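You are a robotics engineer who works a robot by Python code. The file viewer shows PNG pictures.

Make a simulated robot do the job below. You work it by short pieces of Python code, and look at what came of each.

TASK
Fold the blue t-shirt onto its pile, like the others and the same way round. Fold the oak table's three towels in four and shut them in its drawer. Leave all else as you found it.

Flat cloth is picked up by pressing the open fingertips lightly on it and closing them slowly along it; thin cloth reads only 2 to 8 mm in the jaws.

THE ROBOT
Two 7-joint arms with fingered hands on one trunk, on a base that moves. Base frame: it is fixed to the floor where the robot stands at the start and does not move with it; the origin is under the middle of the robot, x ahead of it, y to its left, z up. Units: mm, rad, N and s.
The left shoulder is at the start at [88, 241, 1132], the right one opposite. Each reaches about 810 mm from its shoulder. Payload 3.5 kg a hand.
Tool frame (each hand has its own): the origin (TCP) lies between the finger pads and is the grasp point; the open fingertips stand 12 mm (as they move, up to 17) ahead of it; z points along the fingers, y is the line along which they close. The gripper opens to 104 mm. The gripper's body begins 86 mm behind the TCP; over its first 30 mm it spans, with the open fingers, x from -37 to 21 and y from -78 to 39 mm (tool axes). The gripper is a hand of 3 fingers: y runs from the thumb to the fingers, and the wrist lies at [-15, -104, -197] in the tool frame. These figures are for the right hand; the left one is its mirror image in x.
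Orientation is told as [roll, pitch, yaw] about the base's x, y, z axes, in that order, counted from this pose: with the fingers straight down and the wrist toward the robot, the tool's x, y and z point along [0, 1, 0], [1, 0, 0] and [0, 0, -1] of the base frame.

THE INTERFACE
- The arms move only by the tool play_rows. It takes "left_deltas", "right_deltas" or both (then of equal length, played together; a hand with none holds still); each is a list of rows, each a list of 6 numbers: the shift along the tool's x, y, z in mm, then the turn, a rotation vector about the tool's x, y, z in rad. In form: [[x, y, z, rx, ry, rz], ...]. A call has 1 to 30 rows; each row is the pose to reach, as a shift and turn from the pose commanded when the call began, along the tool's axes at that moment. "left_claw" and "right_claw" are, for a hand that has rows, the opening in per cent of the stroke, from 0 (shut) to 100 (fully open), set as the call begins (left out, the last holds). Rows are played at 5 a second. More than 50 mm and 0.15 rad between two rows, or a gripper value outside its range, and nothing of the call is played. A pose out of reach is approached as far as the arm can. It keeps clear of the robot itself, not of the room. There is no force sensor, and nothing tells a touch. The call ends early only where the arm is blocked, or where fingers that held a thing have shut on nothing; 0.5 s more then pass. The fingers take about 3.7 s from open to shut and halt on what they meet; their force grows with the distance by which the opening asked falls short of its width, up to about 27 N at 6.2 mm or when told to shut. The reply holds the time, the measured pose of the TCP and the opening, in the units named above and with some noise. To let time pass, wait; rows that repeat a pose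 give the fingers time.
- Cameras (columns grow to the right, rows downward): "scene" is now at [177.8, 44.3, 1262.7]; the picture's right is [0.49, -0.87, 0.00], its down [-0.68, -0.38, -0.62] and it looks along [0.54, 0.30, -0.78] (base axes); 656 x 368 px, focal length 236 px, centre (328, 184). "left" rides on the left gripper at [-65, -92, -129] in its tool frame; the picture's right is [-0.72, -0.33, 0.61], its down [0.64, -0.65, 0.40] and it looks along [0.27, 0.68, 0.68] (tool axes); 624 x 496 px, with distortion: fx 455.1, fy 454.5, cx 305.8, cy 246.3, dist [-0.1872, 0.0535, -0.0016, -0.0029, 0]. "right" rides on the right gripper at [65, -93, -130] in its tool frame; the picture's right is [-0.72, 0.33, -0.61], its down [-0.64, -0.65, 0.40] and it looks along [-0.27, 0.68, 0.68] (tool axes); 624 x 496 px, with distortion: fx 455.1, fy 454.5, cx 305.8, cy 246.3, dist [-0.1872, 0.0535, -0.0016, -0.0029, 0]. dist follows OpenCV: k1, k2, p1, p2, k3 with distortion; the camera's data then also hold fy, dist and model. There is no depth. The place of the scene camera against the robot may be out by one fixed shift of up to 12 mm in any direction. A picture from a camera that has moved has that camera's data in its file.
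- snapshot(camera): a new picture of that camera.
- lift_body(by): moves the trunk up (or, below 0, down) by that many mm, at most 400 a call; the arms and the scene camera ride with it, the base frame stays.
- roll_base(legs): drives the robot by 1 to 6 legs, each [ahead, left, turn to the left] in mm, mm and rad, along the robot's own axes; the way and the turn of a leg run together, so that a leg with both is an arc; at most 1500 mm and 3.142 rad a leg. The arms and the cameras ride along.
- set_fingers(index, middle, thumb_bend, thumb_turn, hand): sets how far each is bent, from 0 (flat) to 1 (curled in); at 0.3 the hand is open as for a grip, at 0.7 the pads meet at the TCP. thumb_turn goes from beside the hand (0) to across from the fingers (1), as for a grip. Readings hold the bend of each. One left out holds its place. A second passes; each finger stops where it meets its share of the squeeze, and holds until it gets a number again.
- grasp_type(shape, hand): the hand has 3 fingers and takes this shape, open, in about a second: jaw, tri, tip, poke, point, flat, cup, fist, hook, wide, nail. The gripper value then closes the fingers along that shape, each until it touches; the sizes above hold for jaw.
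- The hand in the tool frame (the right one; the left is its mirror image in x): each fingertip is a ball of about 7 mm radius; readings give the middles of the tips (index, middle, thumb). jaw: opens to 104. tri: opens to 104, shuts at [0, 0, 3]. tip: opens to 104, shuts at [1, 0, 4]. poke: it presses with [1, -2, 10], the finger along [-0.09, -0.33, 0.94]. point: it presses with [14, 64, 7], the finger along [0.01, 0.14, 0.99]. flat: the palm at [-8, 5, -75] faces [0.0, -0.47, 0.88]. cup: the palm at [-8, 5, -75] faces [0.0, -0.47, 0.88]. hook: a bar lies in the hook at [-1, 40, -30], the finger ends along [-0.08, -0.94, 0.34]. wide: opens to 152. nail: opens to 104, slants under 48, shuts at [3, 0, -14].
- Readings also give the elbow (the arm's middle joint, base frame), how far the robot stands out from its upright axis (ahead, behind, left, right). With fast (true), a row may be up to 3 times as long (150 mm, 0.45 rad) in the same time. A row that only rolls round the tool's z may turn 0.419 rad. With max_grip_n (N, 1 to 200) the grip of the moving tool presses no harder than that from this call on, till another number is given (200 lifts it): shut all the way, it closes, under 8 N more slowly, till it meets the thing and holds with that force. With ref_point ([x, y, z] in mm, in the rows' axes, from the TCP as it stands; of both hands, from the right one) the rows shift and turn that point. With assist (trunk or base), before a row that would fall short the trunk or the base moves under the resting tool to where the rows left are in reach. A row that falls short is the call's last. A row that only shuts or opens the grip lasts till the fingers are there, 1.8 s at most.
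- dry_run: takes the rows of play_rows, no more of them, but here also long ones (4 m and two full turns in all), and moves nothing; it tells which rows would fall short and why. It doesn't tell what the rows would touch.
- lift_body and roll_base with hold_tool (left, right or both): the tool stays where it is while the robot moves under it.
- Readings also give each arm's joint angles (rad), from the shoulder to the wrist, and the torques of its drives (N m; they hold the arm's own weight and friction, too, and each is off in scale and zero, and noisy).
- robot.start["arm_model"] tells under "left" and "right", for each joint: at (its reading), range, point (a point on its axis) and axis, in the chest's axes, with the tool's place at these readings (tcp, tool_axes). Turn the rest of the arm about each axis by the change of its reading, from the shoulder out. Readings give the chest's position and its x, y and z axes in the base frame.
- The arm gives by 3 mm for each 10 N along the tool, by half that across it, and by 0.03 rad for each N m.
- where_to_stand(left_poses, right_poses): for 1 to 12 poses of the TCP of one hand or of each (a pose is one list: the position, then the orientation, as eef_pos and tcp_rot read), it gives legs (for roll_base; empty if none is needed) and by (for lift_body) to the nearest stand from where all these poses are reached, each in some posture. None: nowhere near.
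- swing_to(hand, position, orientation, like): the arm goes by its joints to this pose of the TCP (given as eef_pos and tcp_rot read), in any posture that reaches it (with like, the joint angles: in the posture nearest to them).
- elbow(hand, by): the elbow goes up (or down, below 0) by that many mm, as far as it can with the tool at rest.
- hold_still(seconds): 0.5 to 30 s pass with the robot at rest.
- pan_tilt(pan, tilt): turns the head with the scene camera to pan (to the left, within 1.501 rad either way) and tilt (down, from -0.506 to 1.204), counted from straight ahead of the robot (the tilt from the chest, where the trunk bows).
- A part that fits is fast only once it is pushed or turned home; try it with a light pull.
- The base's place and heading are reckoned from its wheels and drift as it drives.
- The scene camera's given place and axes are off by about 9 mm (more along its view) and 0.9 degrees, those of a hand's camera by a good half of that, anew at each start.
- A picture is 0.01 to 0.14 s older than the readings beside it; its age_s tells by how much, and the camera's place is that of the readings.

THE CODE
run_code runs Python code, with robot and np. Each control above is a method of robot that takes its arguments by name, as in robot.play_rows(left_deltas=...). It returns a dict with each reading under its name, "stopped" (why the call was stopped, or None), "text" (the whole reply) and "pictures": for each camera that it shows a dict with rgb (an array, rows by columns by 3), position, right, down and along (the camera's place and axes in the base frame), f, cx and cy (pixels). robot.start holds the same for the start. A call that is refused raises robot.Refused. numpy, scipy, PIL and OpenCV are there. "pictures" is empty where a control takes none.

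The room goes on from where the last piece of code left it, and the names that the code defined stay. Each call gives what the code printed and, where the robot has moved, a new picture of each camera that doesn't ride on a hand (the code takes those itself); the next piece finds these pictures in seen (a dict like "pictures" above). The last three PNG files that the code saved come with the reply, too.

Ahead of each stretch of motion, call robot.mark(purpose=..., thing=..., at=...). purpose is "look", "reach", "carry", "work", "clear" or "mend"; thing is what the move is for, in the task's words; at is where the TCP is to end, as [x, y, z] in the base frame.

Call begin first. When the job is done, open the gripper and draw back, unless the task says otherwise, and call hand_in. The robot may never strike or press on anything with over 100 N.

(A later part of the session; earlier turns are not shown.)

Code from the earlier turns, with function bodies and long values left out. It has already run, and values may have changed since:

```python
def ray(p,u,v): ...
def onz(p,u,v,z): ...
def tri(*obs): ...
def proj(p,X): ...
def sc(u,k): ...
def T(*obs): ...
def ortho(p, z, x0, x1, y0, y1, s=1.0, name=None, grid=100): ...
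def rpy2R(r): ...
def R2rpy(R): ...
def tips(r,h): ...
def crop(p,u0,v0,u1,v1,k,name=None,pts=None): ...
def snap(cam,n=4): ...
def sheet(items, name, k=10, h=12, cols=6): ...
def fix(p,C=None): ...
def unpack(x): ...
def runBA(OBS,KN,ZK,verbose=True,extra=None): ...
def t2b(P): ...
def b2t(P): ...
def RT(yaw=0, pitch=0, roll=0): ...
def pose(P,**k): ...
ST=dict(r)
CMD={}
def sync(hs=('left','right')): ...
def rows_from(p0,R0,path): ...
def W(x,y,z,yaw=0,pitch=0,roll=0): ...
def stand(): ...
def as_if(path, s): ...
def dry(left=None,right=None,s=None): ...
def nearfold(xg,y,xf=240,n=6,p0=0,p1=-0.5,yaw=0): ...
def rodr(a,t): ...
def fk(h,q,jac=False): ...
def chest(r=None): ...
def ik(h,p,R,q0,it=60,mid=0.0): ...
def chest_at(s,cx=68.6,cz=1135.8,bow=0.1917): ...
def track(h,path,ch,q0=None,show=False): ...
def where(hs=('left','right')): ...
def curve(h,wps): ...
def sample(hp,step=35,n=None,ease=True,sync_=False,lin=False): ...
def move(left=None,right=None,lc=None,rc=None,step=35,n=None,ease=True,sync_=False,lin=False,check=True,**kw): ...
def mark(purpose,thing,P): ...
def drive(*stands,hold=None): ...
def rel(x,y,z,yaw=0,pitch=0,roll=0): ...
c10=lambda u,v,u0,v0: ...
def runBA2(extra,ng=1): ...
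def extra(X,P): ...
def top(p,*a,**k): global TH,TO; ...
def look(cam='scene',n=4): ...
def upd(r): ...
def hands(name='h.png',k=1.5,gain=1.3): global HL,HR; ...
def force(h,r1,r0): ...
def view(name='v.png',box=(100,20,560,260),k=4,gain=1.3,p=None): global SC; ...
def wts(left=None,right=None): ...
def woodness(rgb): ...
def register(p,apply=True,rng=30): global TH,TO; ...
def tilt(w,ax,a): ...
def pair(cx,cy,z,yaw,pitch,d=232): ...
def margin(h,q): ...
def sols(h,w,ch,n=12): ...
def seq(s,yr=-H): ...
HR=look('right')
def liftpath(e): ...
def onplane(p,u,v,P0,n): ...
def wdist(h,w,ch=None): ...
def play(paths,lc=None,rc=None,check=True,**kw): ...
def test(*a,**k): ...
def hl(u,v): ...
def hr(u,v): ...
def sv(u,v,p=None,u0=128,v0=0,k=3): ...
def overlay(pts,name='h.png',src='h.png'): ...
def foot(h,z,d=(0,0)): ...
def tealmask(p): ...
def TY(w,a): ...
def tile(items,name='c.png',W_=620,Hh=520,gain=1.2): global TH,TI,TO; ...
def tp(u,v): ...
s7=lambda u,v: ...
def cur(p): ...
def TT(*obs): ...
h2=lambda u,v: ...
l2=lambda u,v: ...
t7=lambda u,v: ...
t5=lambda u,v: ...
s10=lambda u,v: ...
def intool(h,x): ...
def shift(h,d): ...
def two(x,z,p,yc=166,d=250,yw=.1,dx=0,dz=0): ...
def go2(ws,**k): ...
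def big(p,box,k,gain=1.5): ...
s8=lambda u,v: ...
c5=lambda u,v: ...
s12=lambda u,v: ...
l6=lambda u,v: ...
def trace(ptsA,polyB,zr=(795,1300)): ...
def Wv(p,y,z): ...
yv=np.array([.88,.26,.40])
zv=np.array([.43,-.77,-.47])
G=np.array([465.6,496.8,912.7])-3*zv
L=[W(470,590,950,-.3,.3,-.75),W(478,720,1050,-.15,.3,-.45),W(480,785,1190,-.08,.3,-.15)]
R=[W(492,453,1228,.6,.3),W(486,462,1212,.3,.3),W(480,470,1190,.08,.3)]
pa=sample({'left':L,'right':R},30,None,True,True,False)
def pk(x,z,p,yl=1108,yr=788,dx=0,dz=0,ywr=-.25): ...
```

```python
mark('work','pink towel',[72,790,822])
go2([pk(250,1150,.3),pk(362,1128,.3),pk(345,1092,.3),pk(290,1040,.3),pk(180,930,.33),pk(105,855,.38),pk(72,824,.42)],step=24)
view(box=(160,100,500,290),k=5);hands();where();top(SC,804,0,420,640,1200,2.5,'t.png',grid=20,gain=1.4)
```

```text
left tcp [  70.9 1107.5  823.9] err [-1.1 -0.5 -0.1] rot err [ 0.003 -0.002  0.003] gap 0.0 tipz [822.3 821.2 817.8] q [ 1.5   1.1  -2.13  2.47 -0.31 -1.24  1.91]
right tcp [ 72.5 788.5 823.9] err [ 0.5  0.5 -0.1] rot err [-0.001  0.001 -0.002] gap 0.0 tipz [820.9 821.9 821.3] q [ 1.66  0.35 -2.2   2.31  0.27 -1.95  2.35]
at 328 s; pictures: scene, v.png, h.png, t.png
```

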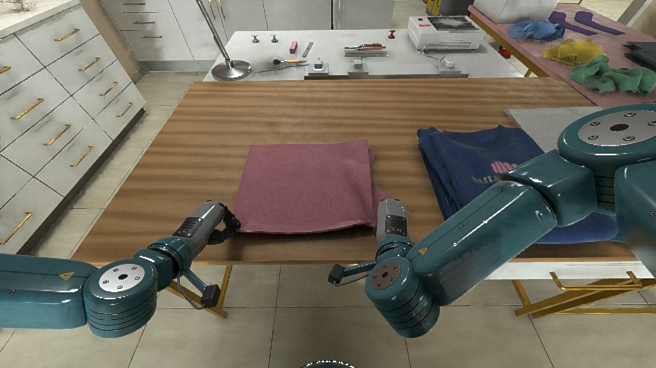

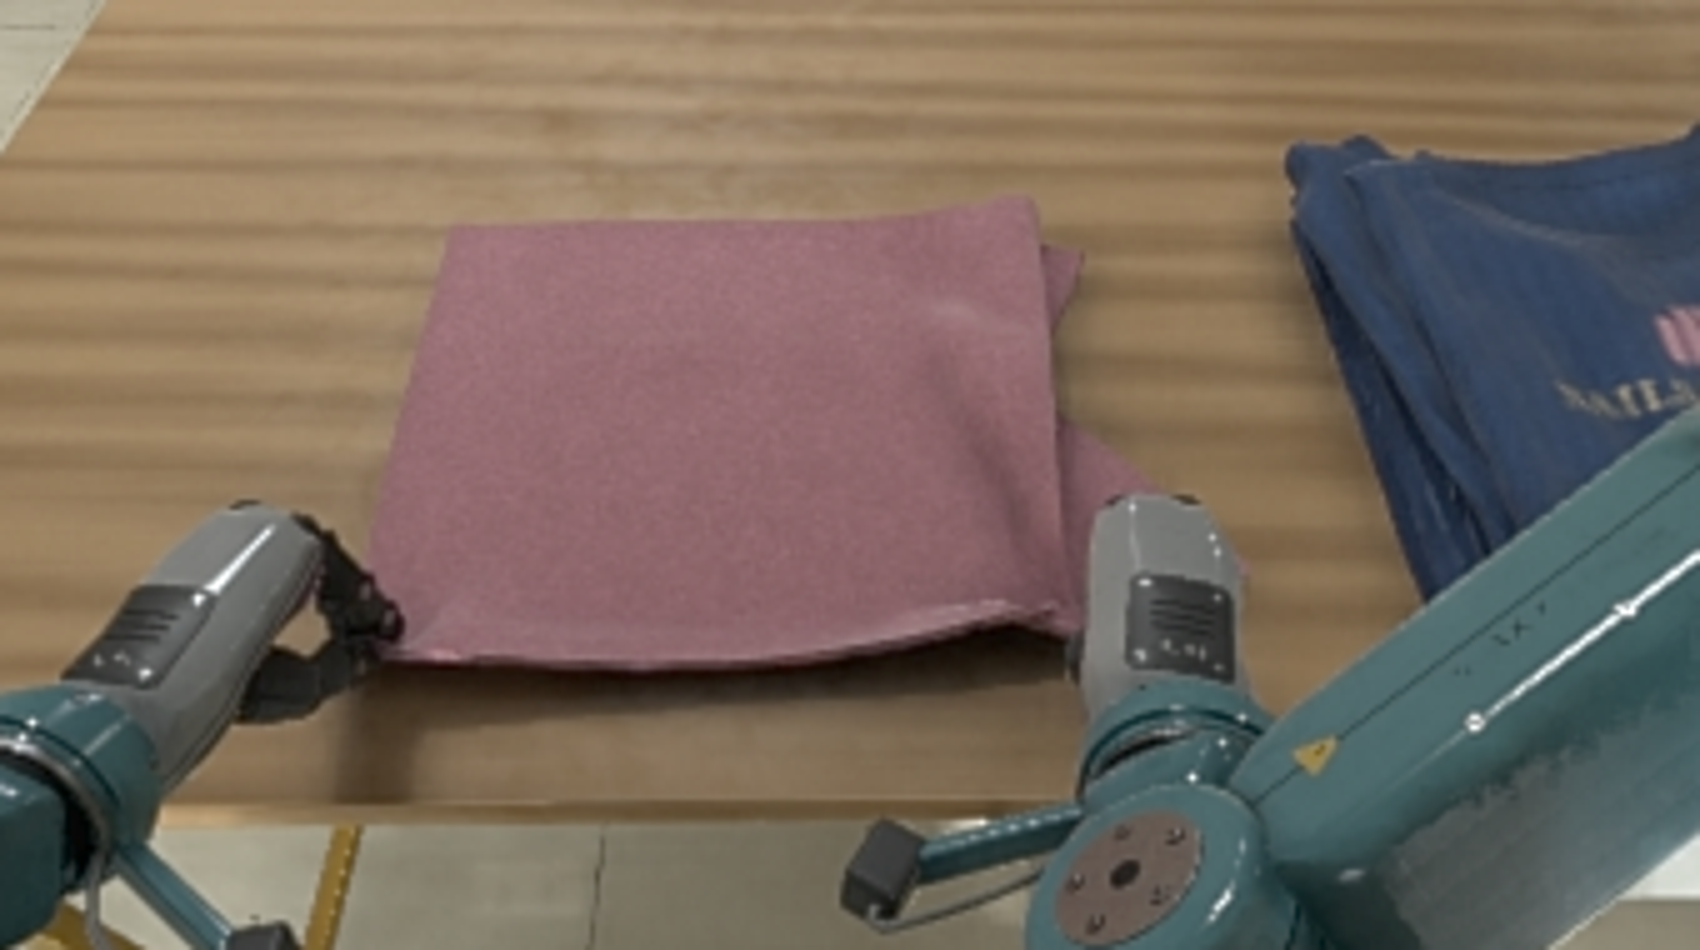

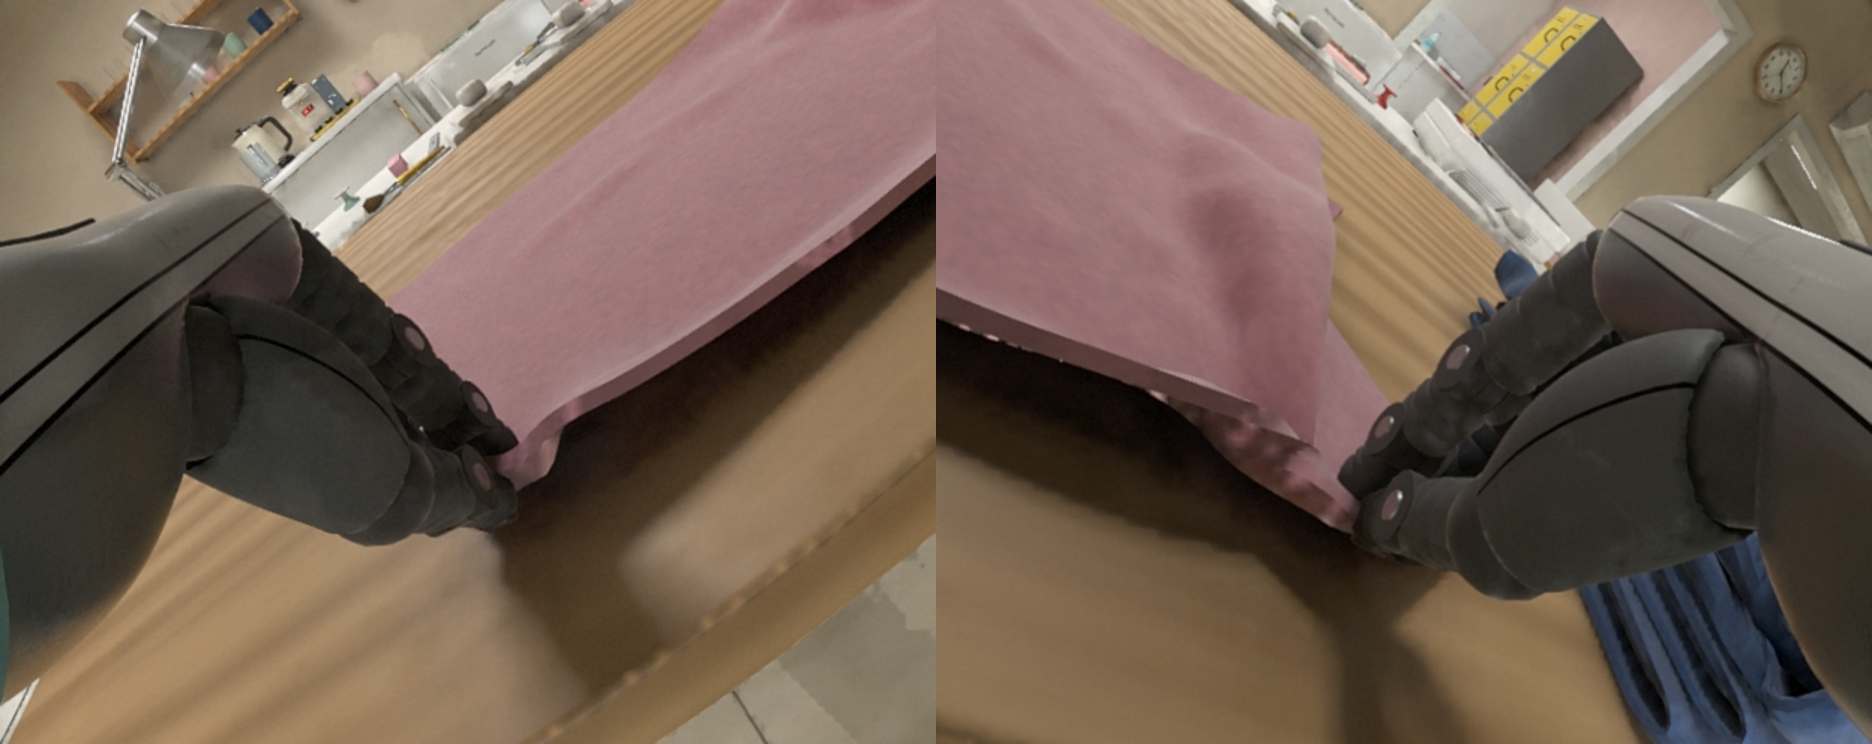

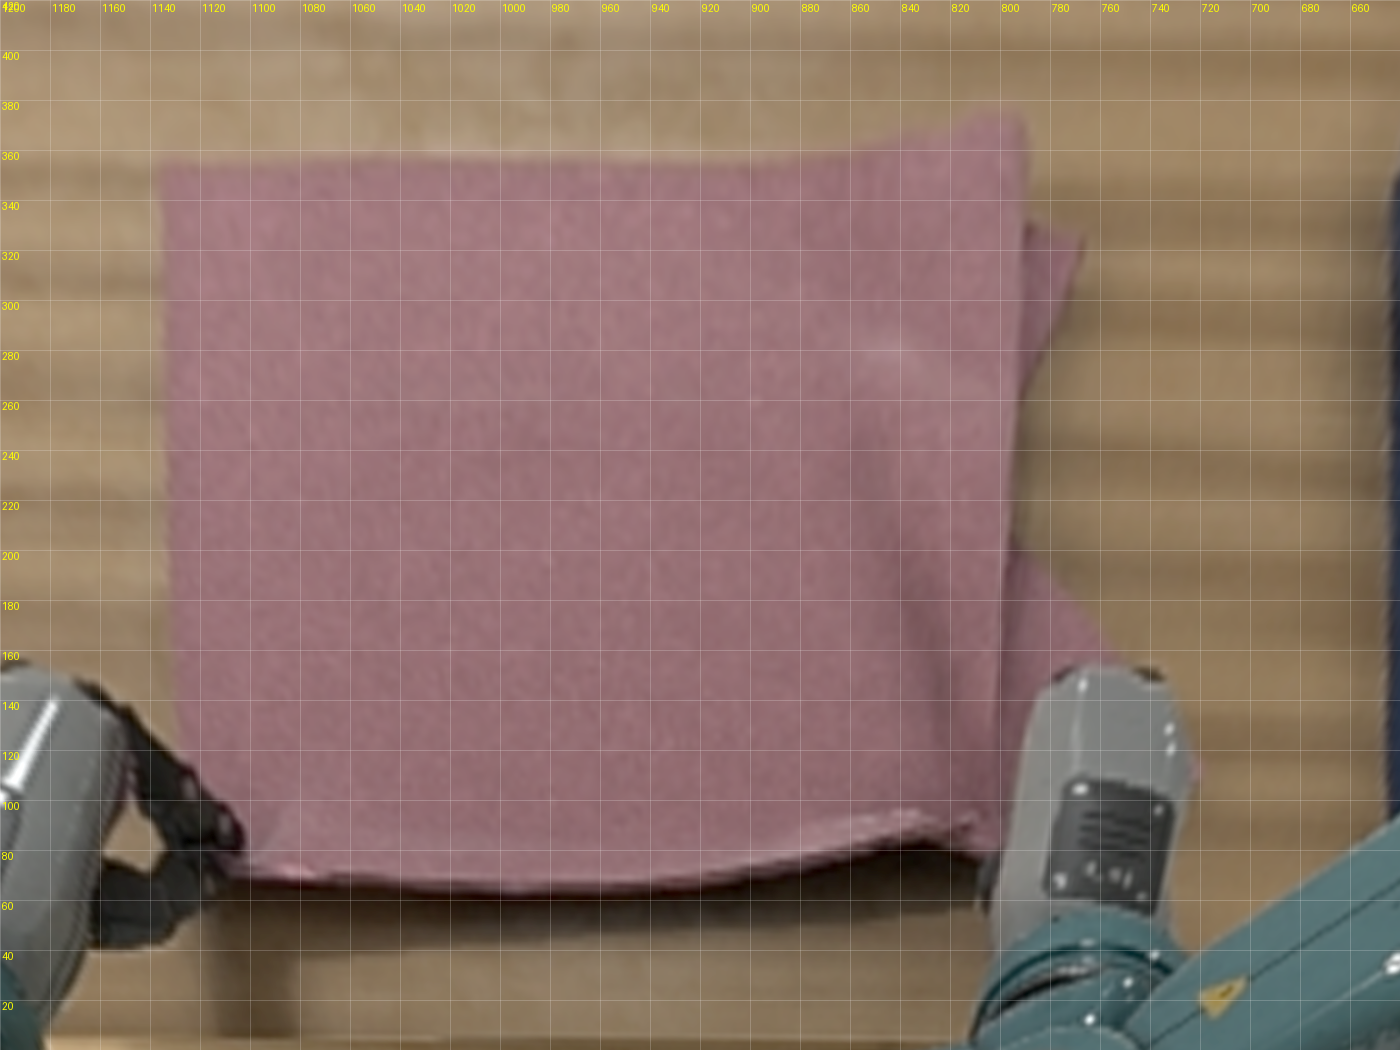

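```python
mark('reach','pink towel',[60,735,850])
play({'right':[W(73,788.5,825,-.25,.42),W(73,788.5,826,-.25,.42),W(70,788,828,-.25,.42),W(60,786,834,-.22,.4),W(52,775,848,-.15,.36),W(48,755,858,-.08,.33),W(46,738,860,0,.3)]},rc=30)
view(box=(330,150,470,270),k=9);hands();where()
```

```text
['right hand would fall short: row 6, 7 (row 6: joint 4 at its end (1 is at the shoulder); short by 13.0 mm and 0.035 rad; the last pose is in reach with the trunk moved by 50.0 mm; with assist the robot looks for a place from which the rows are in reach)'] {'right': [288, 288, 285, 270, 244, 223, 213]}
Traceback (most recent call last):
  File "code135", line 2, in <module>
    play({'right':[W(73,788.5,825,-.25,.42),W(73,788.5,826,-.25,.42),W(70,788,828,-.25,.42),W(60,786,834,-.22,.4),W(52,775,848,-.15,.36),W(48,755,858,-.08,.33),W(46,738,860,0,.3)]},rc=30)
    ~~~~^^^^^^^^^^^^^^^^^^^^^^^^^^^^^^^^^^^^^^^^^^^^^^^^^^^^^^^^^^^^^^^^^^^^^^^^^^^^^^^^^^^^^^^^^^^^^^^^^^^^^^^^^^^^^^^^^^^^^^^^^^^^^^^^^^^^^^^^^^^^^^^^^^^^^^^^^^^^^^^^^^^^^^^^^^^^^^^^^^^
  File "code64", line 11, in play
    print([l for l in t.split('\n') if 'fingertips' not in l],{h:[int(wdist(h,pa[i])) for i in idx] for h,pa in paths.items()});raise SystemError('dry run falls short')
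                                                                                                                                ^^^^^^^^^^^^^^^^^^^^^^^^^^^^^^^^^^^^^^^^
SystemError: dry run falls short
at 328 s; pictures: scene
```

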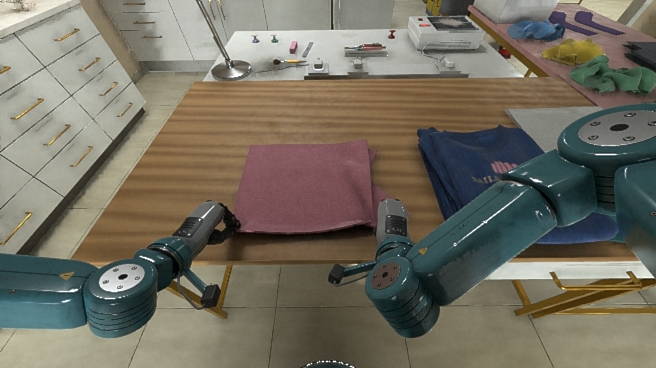

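```python
play({'right':[W(73,788.5,825,-.25,.42),W(73,788.5,826,-.25,.42),W(70,788,828,-.25,.4),W(61,786,834,-.25,.33),W(58,778,848,-.22,.22),W(66,762,860,-.2,.12),W(76,748,864,-.18,.05)]},rc=30)
view(box=(330,150,470,270),k=9);hands();where()
```

```text
left tcp [  70.7 1107.6  824.2] err [-1.3 -0.4  0.2] rot err [ 0.003 -0.002  0.003] gap 0.0 tipz [821.4 821.5 816.9] q [ 1.5   1.1  -2.13  2.47 -0.3  -1.24  1.91]
right tcp [ 76.6 748.2 863.9] err [ 0.6  0.2 -0.1] rot err [-0.002 -0.002  0.001] gap 33.5 tipz [860.8 861.2 859.5] q [ 1.9   0.71 -2.04  2.38  0.7  -1.48  1.99]
at 330 s; pictures: scene, v.png, h.png
```

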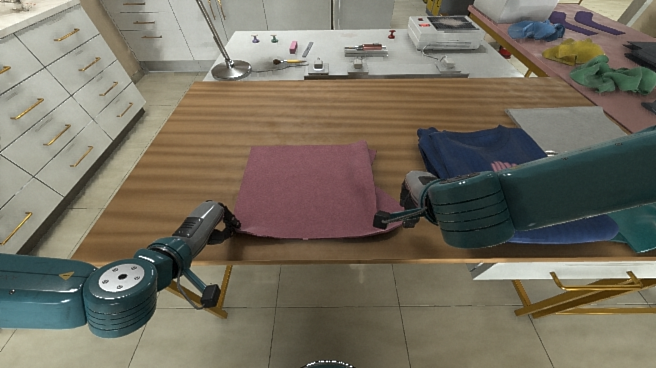

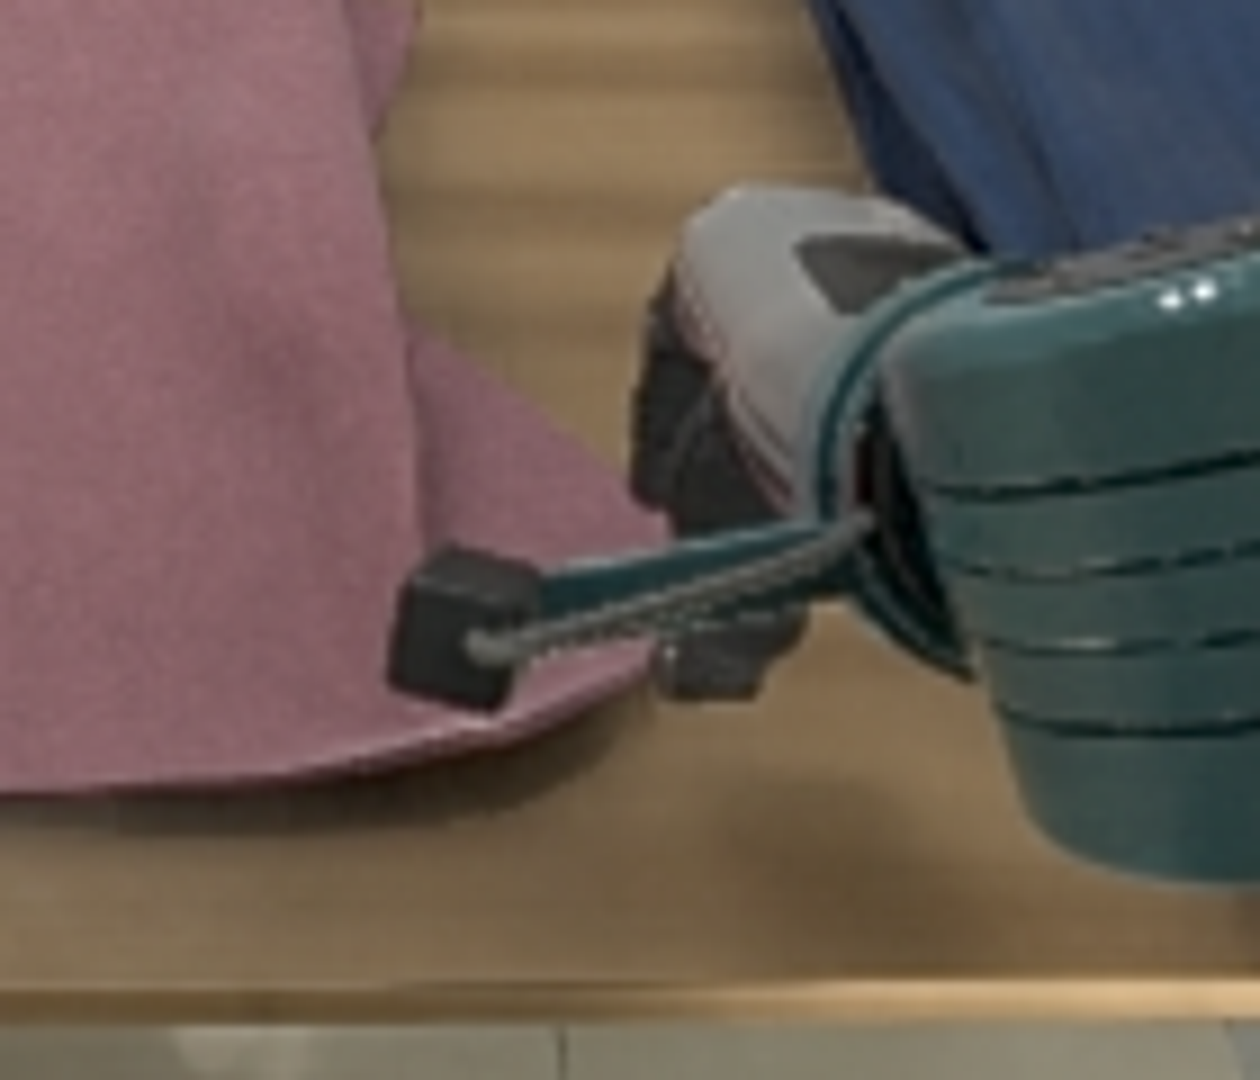

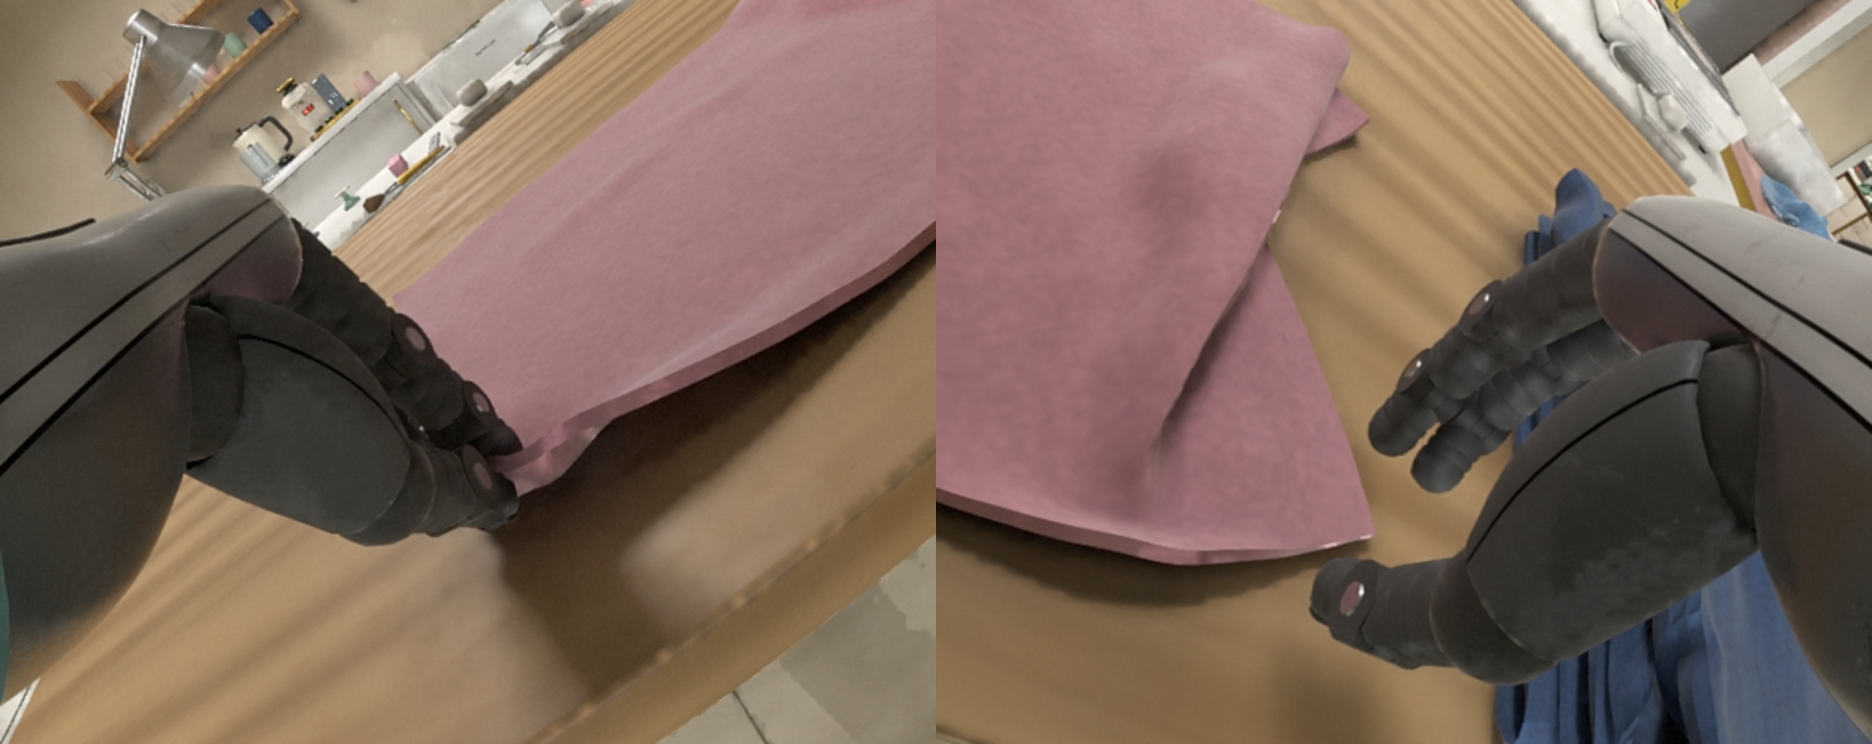

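```python
s9=lambda u,v: sv(u,v,SC,330,150,9)
print(b2t(cur(HR)['position']).round(),b2t(cur(SC)['position']).round())
for (u,v) in [(1374,536),(1320,547),(1260,555),(1200,557),(1140,549),(1040,525),(940,497)]:
    print((u,v),[b2t(onz(cur(HR),*hr(u,v)[1:],z)).round().tolist() for z in(803,810,817)])
trace([hr(*q) for q in [(1320,547),(1260,555),(1200,557),(1140,549),(1040,525),(940,497)]],[s9(*q) for q in [(650,660),(590,697),(510,732),(440,740),(290,778),(130,790),(0,795)]],(780,860))
big(HR,(0,250,320,450),4,1.2).save('t.png')
```

```text
[ -6. 829. 983.] [-177.  903. 1269.]
(1374, 536) [[105.0, 711.0, 803.0], [101.0, 715.0, 810.0], [96.0, 720.0, 817.0]]
(1320, 547) [[92.0, 730.0, 803.0], [88.0, 734.0, 810.0], [84.0, 738.0, 817.0]]
(1260, 555) [[80.0, 750.0, 803.0], [77.0, 753.0, 810.0], [73.0, 756.0, 817.0]]
(1200, 557) [[71.0, 768.0, 803.0], [68.0, 770.0, 810.0], [65.0, 772.0, 817.0]]
(1140, 549) [[65.0, 785.0, 803.0], [63.0, 786.0, 810.0], [60.0, 788.0, 817.0]]
(1040, 525) [[59.0, 812.0, 803.0], [57.0, 812.0, 810.0], [54.0, 813.0, 817.0]]
(940, 497) [[54.0, 836.0, 803.0], [52.0, 836.0, 810.0], [50.0, 836.0, 817.0]]
(array([ 65., 756., 847.]), 5.4)
(array([ 75., 755., 814.]), 0.2)
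(array([ 67., 770., 812.]), 0.6)
(array([ 62., 787., 812.]), 0.2)
(array([ 54., 813., 817.]), 0.4)
(array([ 52., 836., 811.]), 0.2)
at 330 s; pictures: t.png
```

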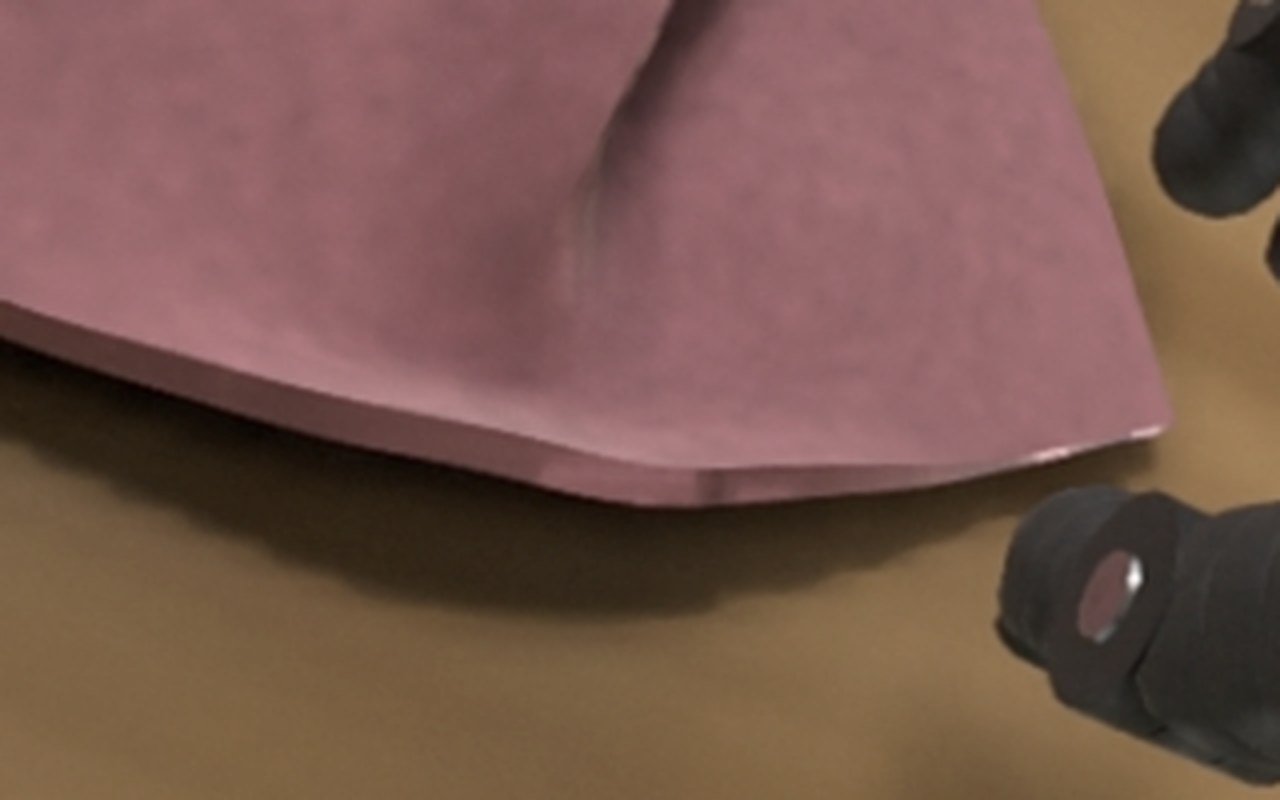

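```python
mark('reach','pink towel',[117,746,822])
move(right=[W(68,768,842,.3,.38),W(70,772,823,.45,.5)],rc=32,step=25)
move(right=[W(86,779,822.3,.45,.5),W(99,777,822.3,.47,.5),W(117,746,822.3,.55,.5)],n=7)
where();hands();print(b2t(tips(ST,'right')).round(1))
overlay([b2t(CMD['right'][0]+CMD['right'][1]@np.array(d,float)) for d in ([0,-14,3],[0,-14,-12],[15,-14,3],[-15,-14,3])],'t.png')
```

```text
left tcp [  70.5 1107.5  824.3] err [-1.5 -0.5  0.3] rot err [ 0.003 -0.002  0.003] gap 0.0 tipz [821.5 821.6 817. ] q [ 1.5   1.1  -2.13  2.46 -0.31 -1.24  1.92]
right tcp [117.2 746.1 823.3] err [0.2 0.1 1. ] rot err [ 0.003  0.002 -0.003] gap 32.8 tipz [830.6 831.2 808.8] q [ 1.62  1.08 -2.14  2.2  -0.47 -0.63  1.85]
[[134.2 762.3 830.6]
 [142.4 748.9 831.2]
 [ 99.6 736.3 808.8]]
at 335 s; pictures: scene, h.png, t.png
```

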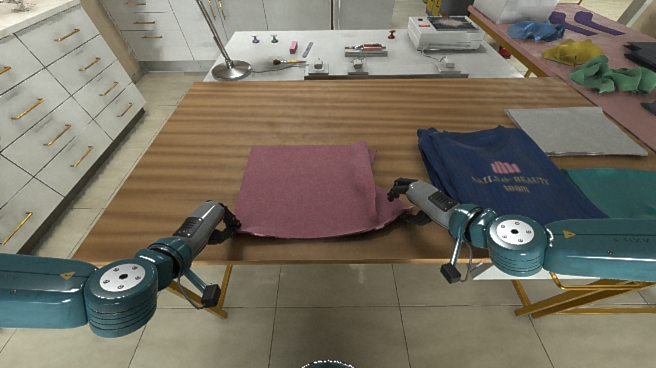

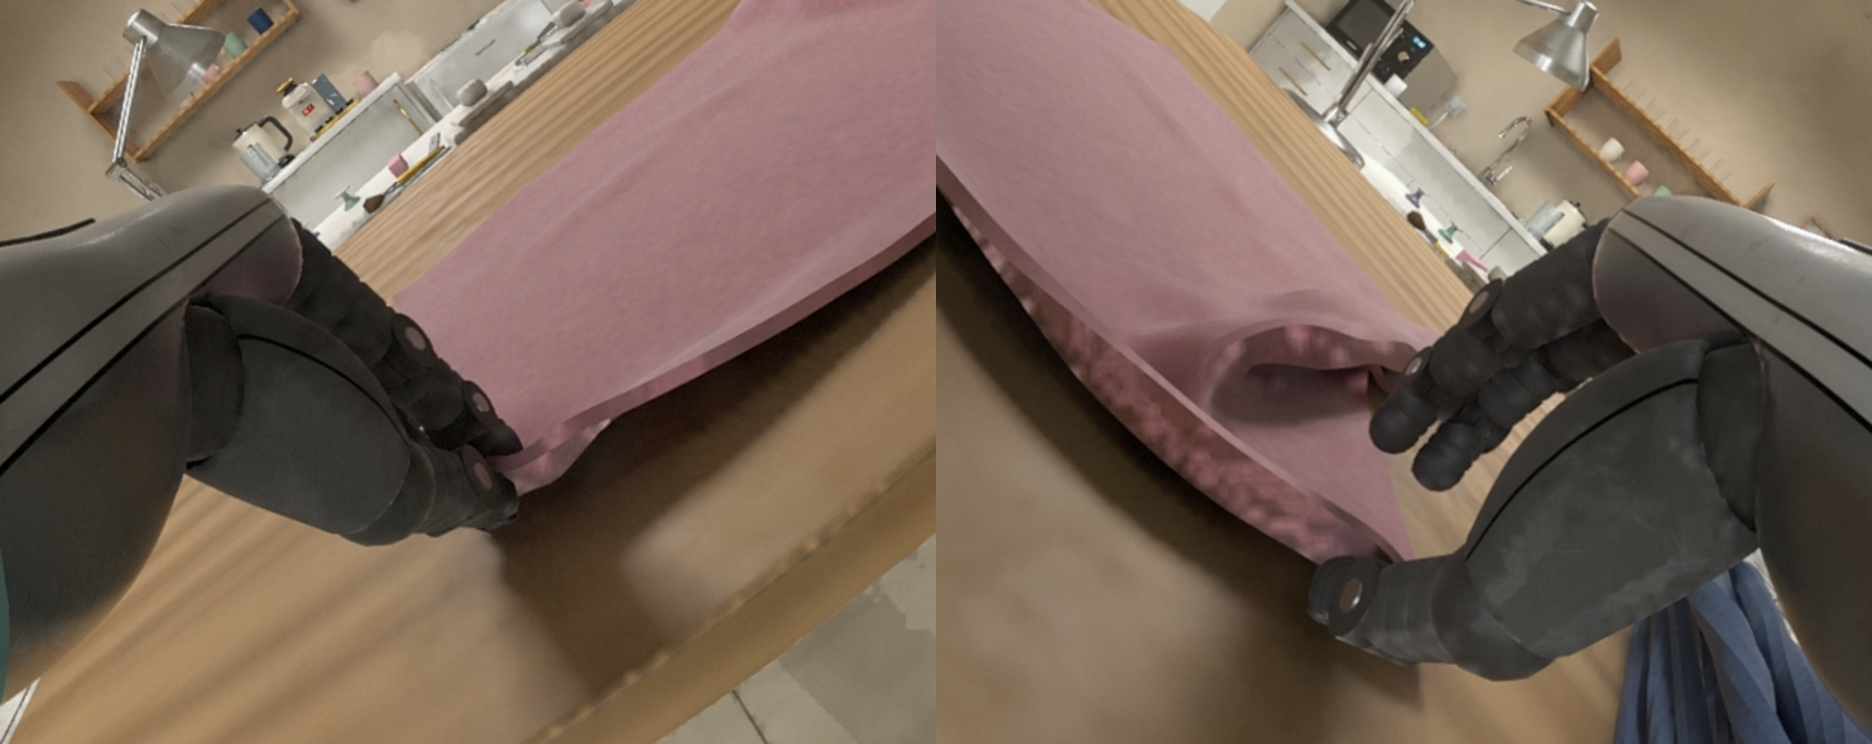

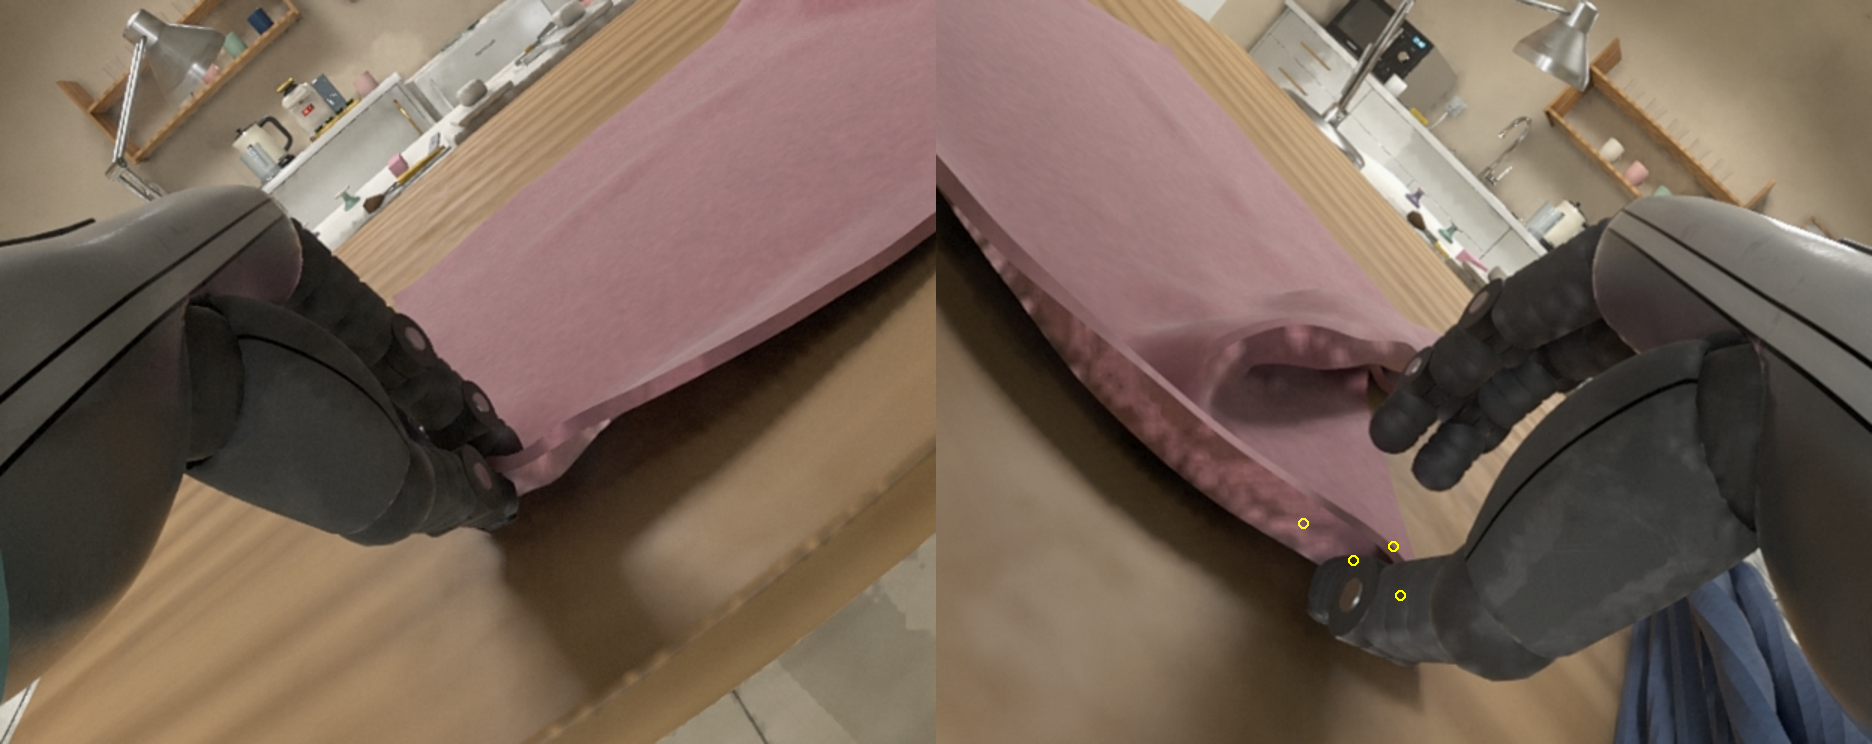

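```python
move(right=[shift('right',[4,-11,1])],rc=0,n=7,ease=False)
print(np.round(ST['right_fingertips'],1))
mark('work','pink towel',[80,728,1125])
def pk(x,z,p,yl=1112,d=382,dx=0,dz=0,yw=.08): return W(x+dx/2,yl,z+dz/2,-yw,p,-.08),W(x-dx/2,yl-d,z-dz/2,yw,p,.05)
move(left=[W(85,1108,865,-.15,.3,-.1)],right=[W(105,736,865,.35,.35)],n=4)
hands('t.png')
```

```text
[[  5.4   5.5   4.5]
 [-12.6  -1.2   3.8]
 [  1.1  -8.3   4. ]]
at 339 s; pictures: scene, t.png
```

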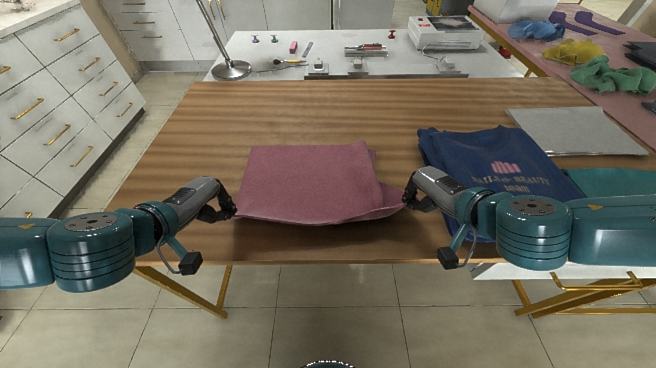

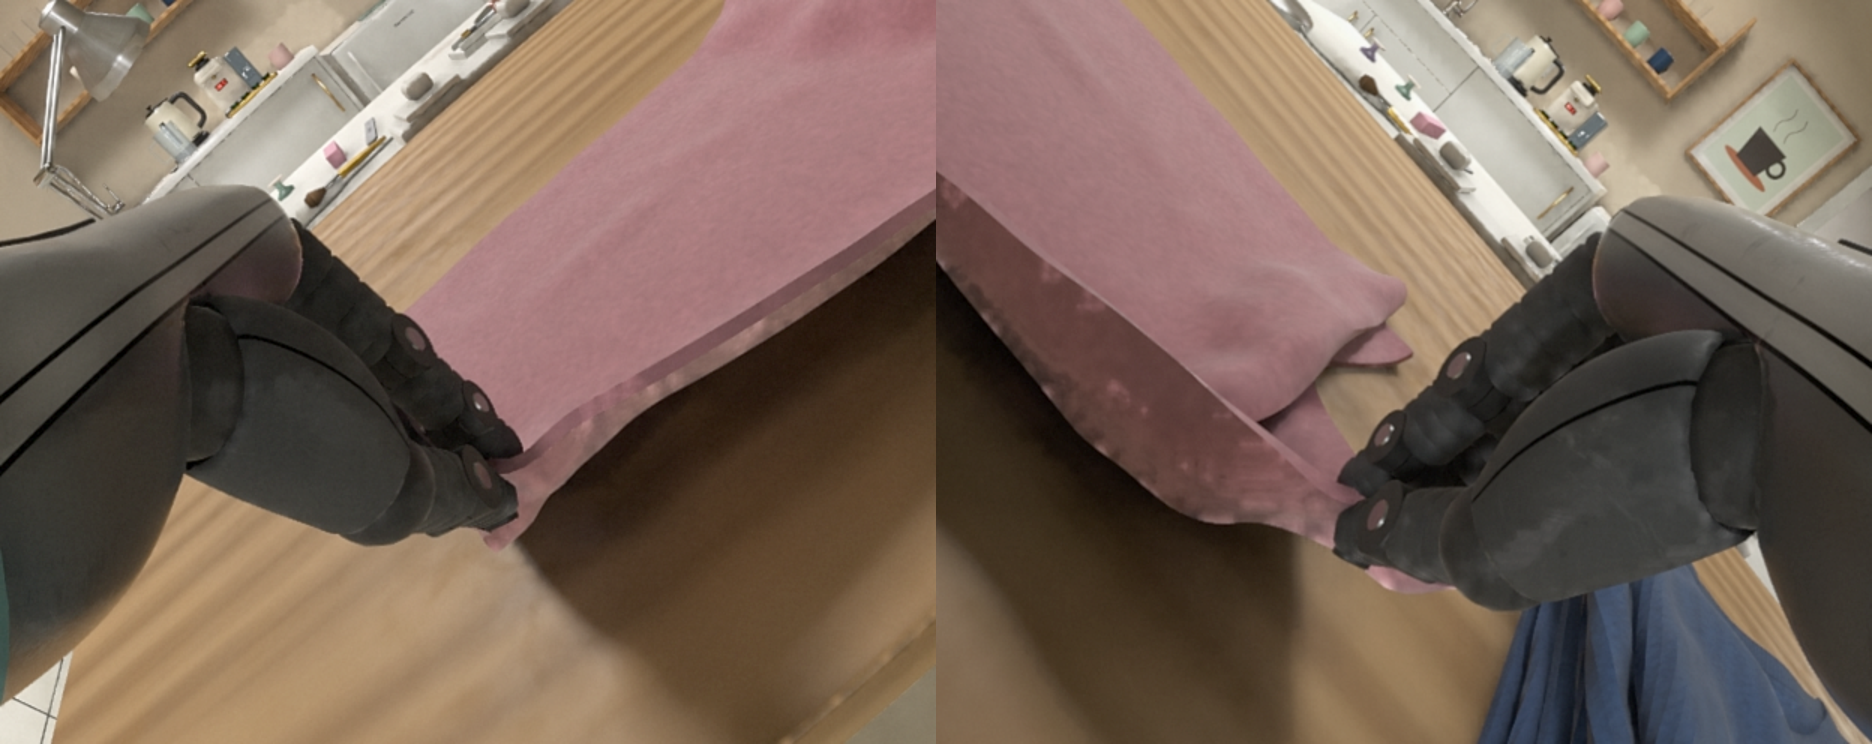

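```python
go2([pk(150,950,.3,d=378),pk(175,1060,.3,d=380),pk(140,1118,.28,d=380),pk(50,1122,.22,d=380)],step=24)
view(box=(100,0,560,300),k=3.5);where()
```

```text
Traceback (most recent call last):
  File "code140", line 2, in <module>
    view(box=(100,0,560,300),k=3.5);where()
    ~~~~^^^^^^^^^^^^^^^^^^^^^^^^^^^
  File "code25", line 4, in view
    SC=p or look();q=dict(SC);q['rgb']=(255*(SC['rgb']/255.)**(1/gain)).astype(np.uint8);crop(q,*box,k,name)
                                                                                         ~~~~^^^^^^^^^^^^^^^
  File "code4", line 23, in crop
    I=Image.fromarray(p['rgb'][v0:v1,u0:u1]).resize(((u1-u0)*k,(v1-v0)*k),Image.BICUBIC)
TypeError: 'float' object cannot be interpreted as an integer
at 343 s; pictures: scene
```

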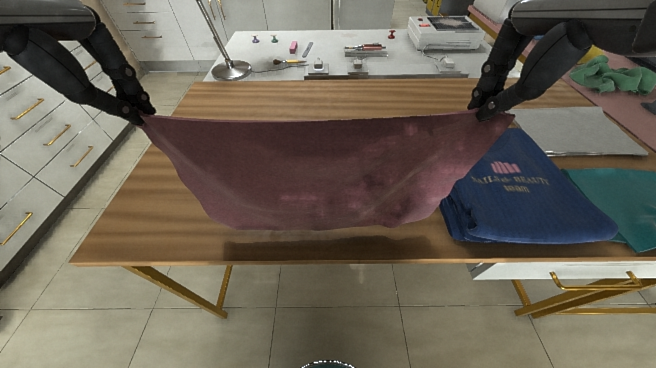

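```python
view(box=(100,60,560,300),k=4,name='t.png')
mark('work','pink towel',[285,732,965])
go2([pk(62,1092,.22,d=380),pk(110,1068,.25,d=380),pk(200,1015,.3,d=380),pk(285,962,.35,d=380)],step=22)
view(box=(160,60,500,290),k=5);top(SC,804,0,300,660,1200,2.5,'c.png',grid=20,gain=1.4)
```

```text
at 350 s; pictures: scene, t.png, v.png, c.png
```

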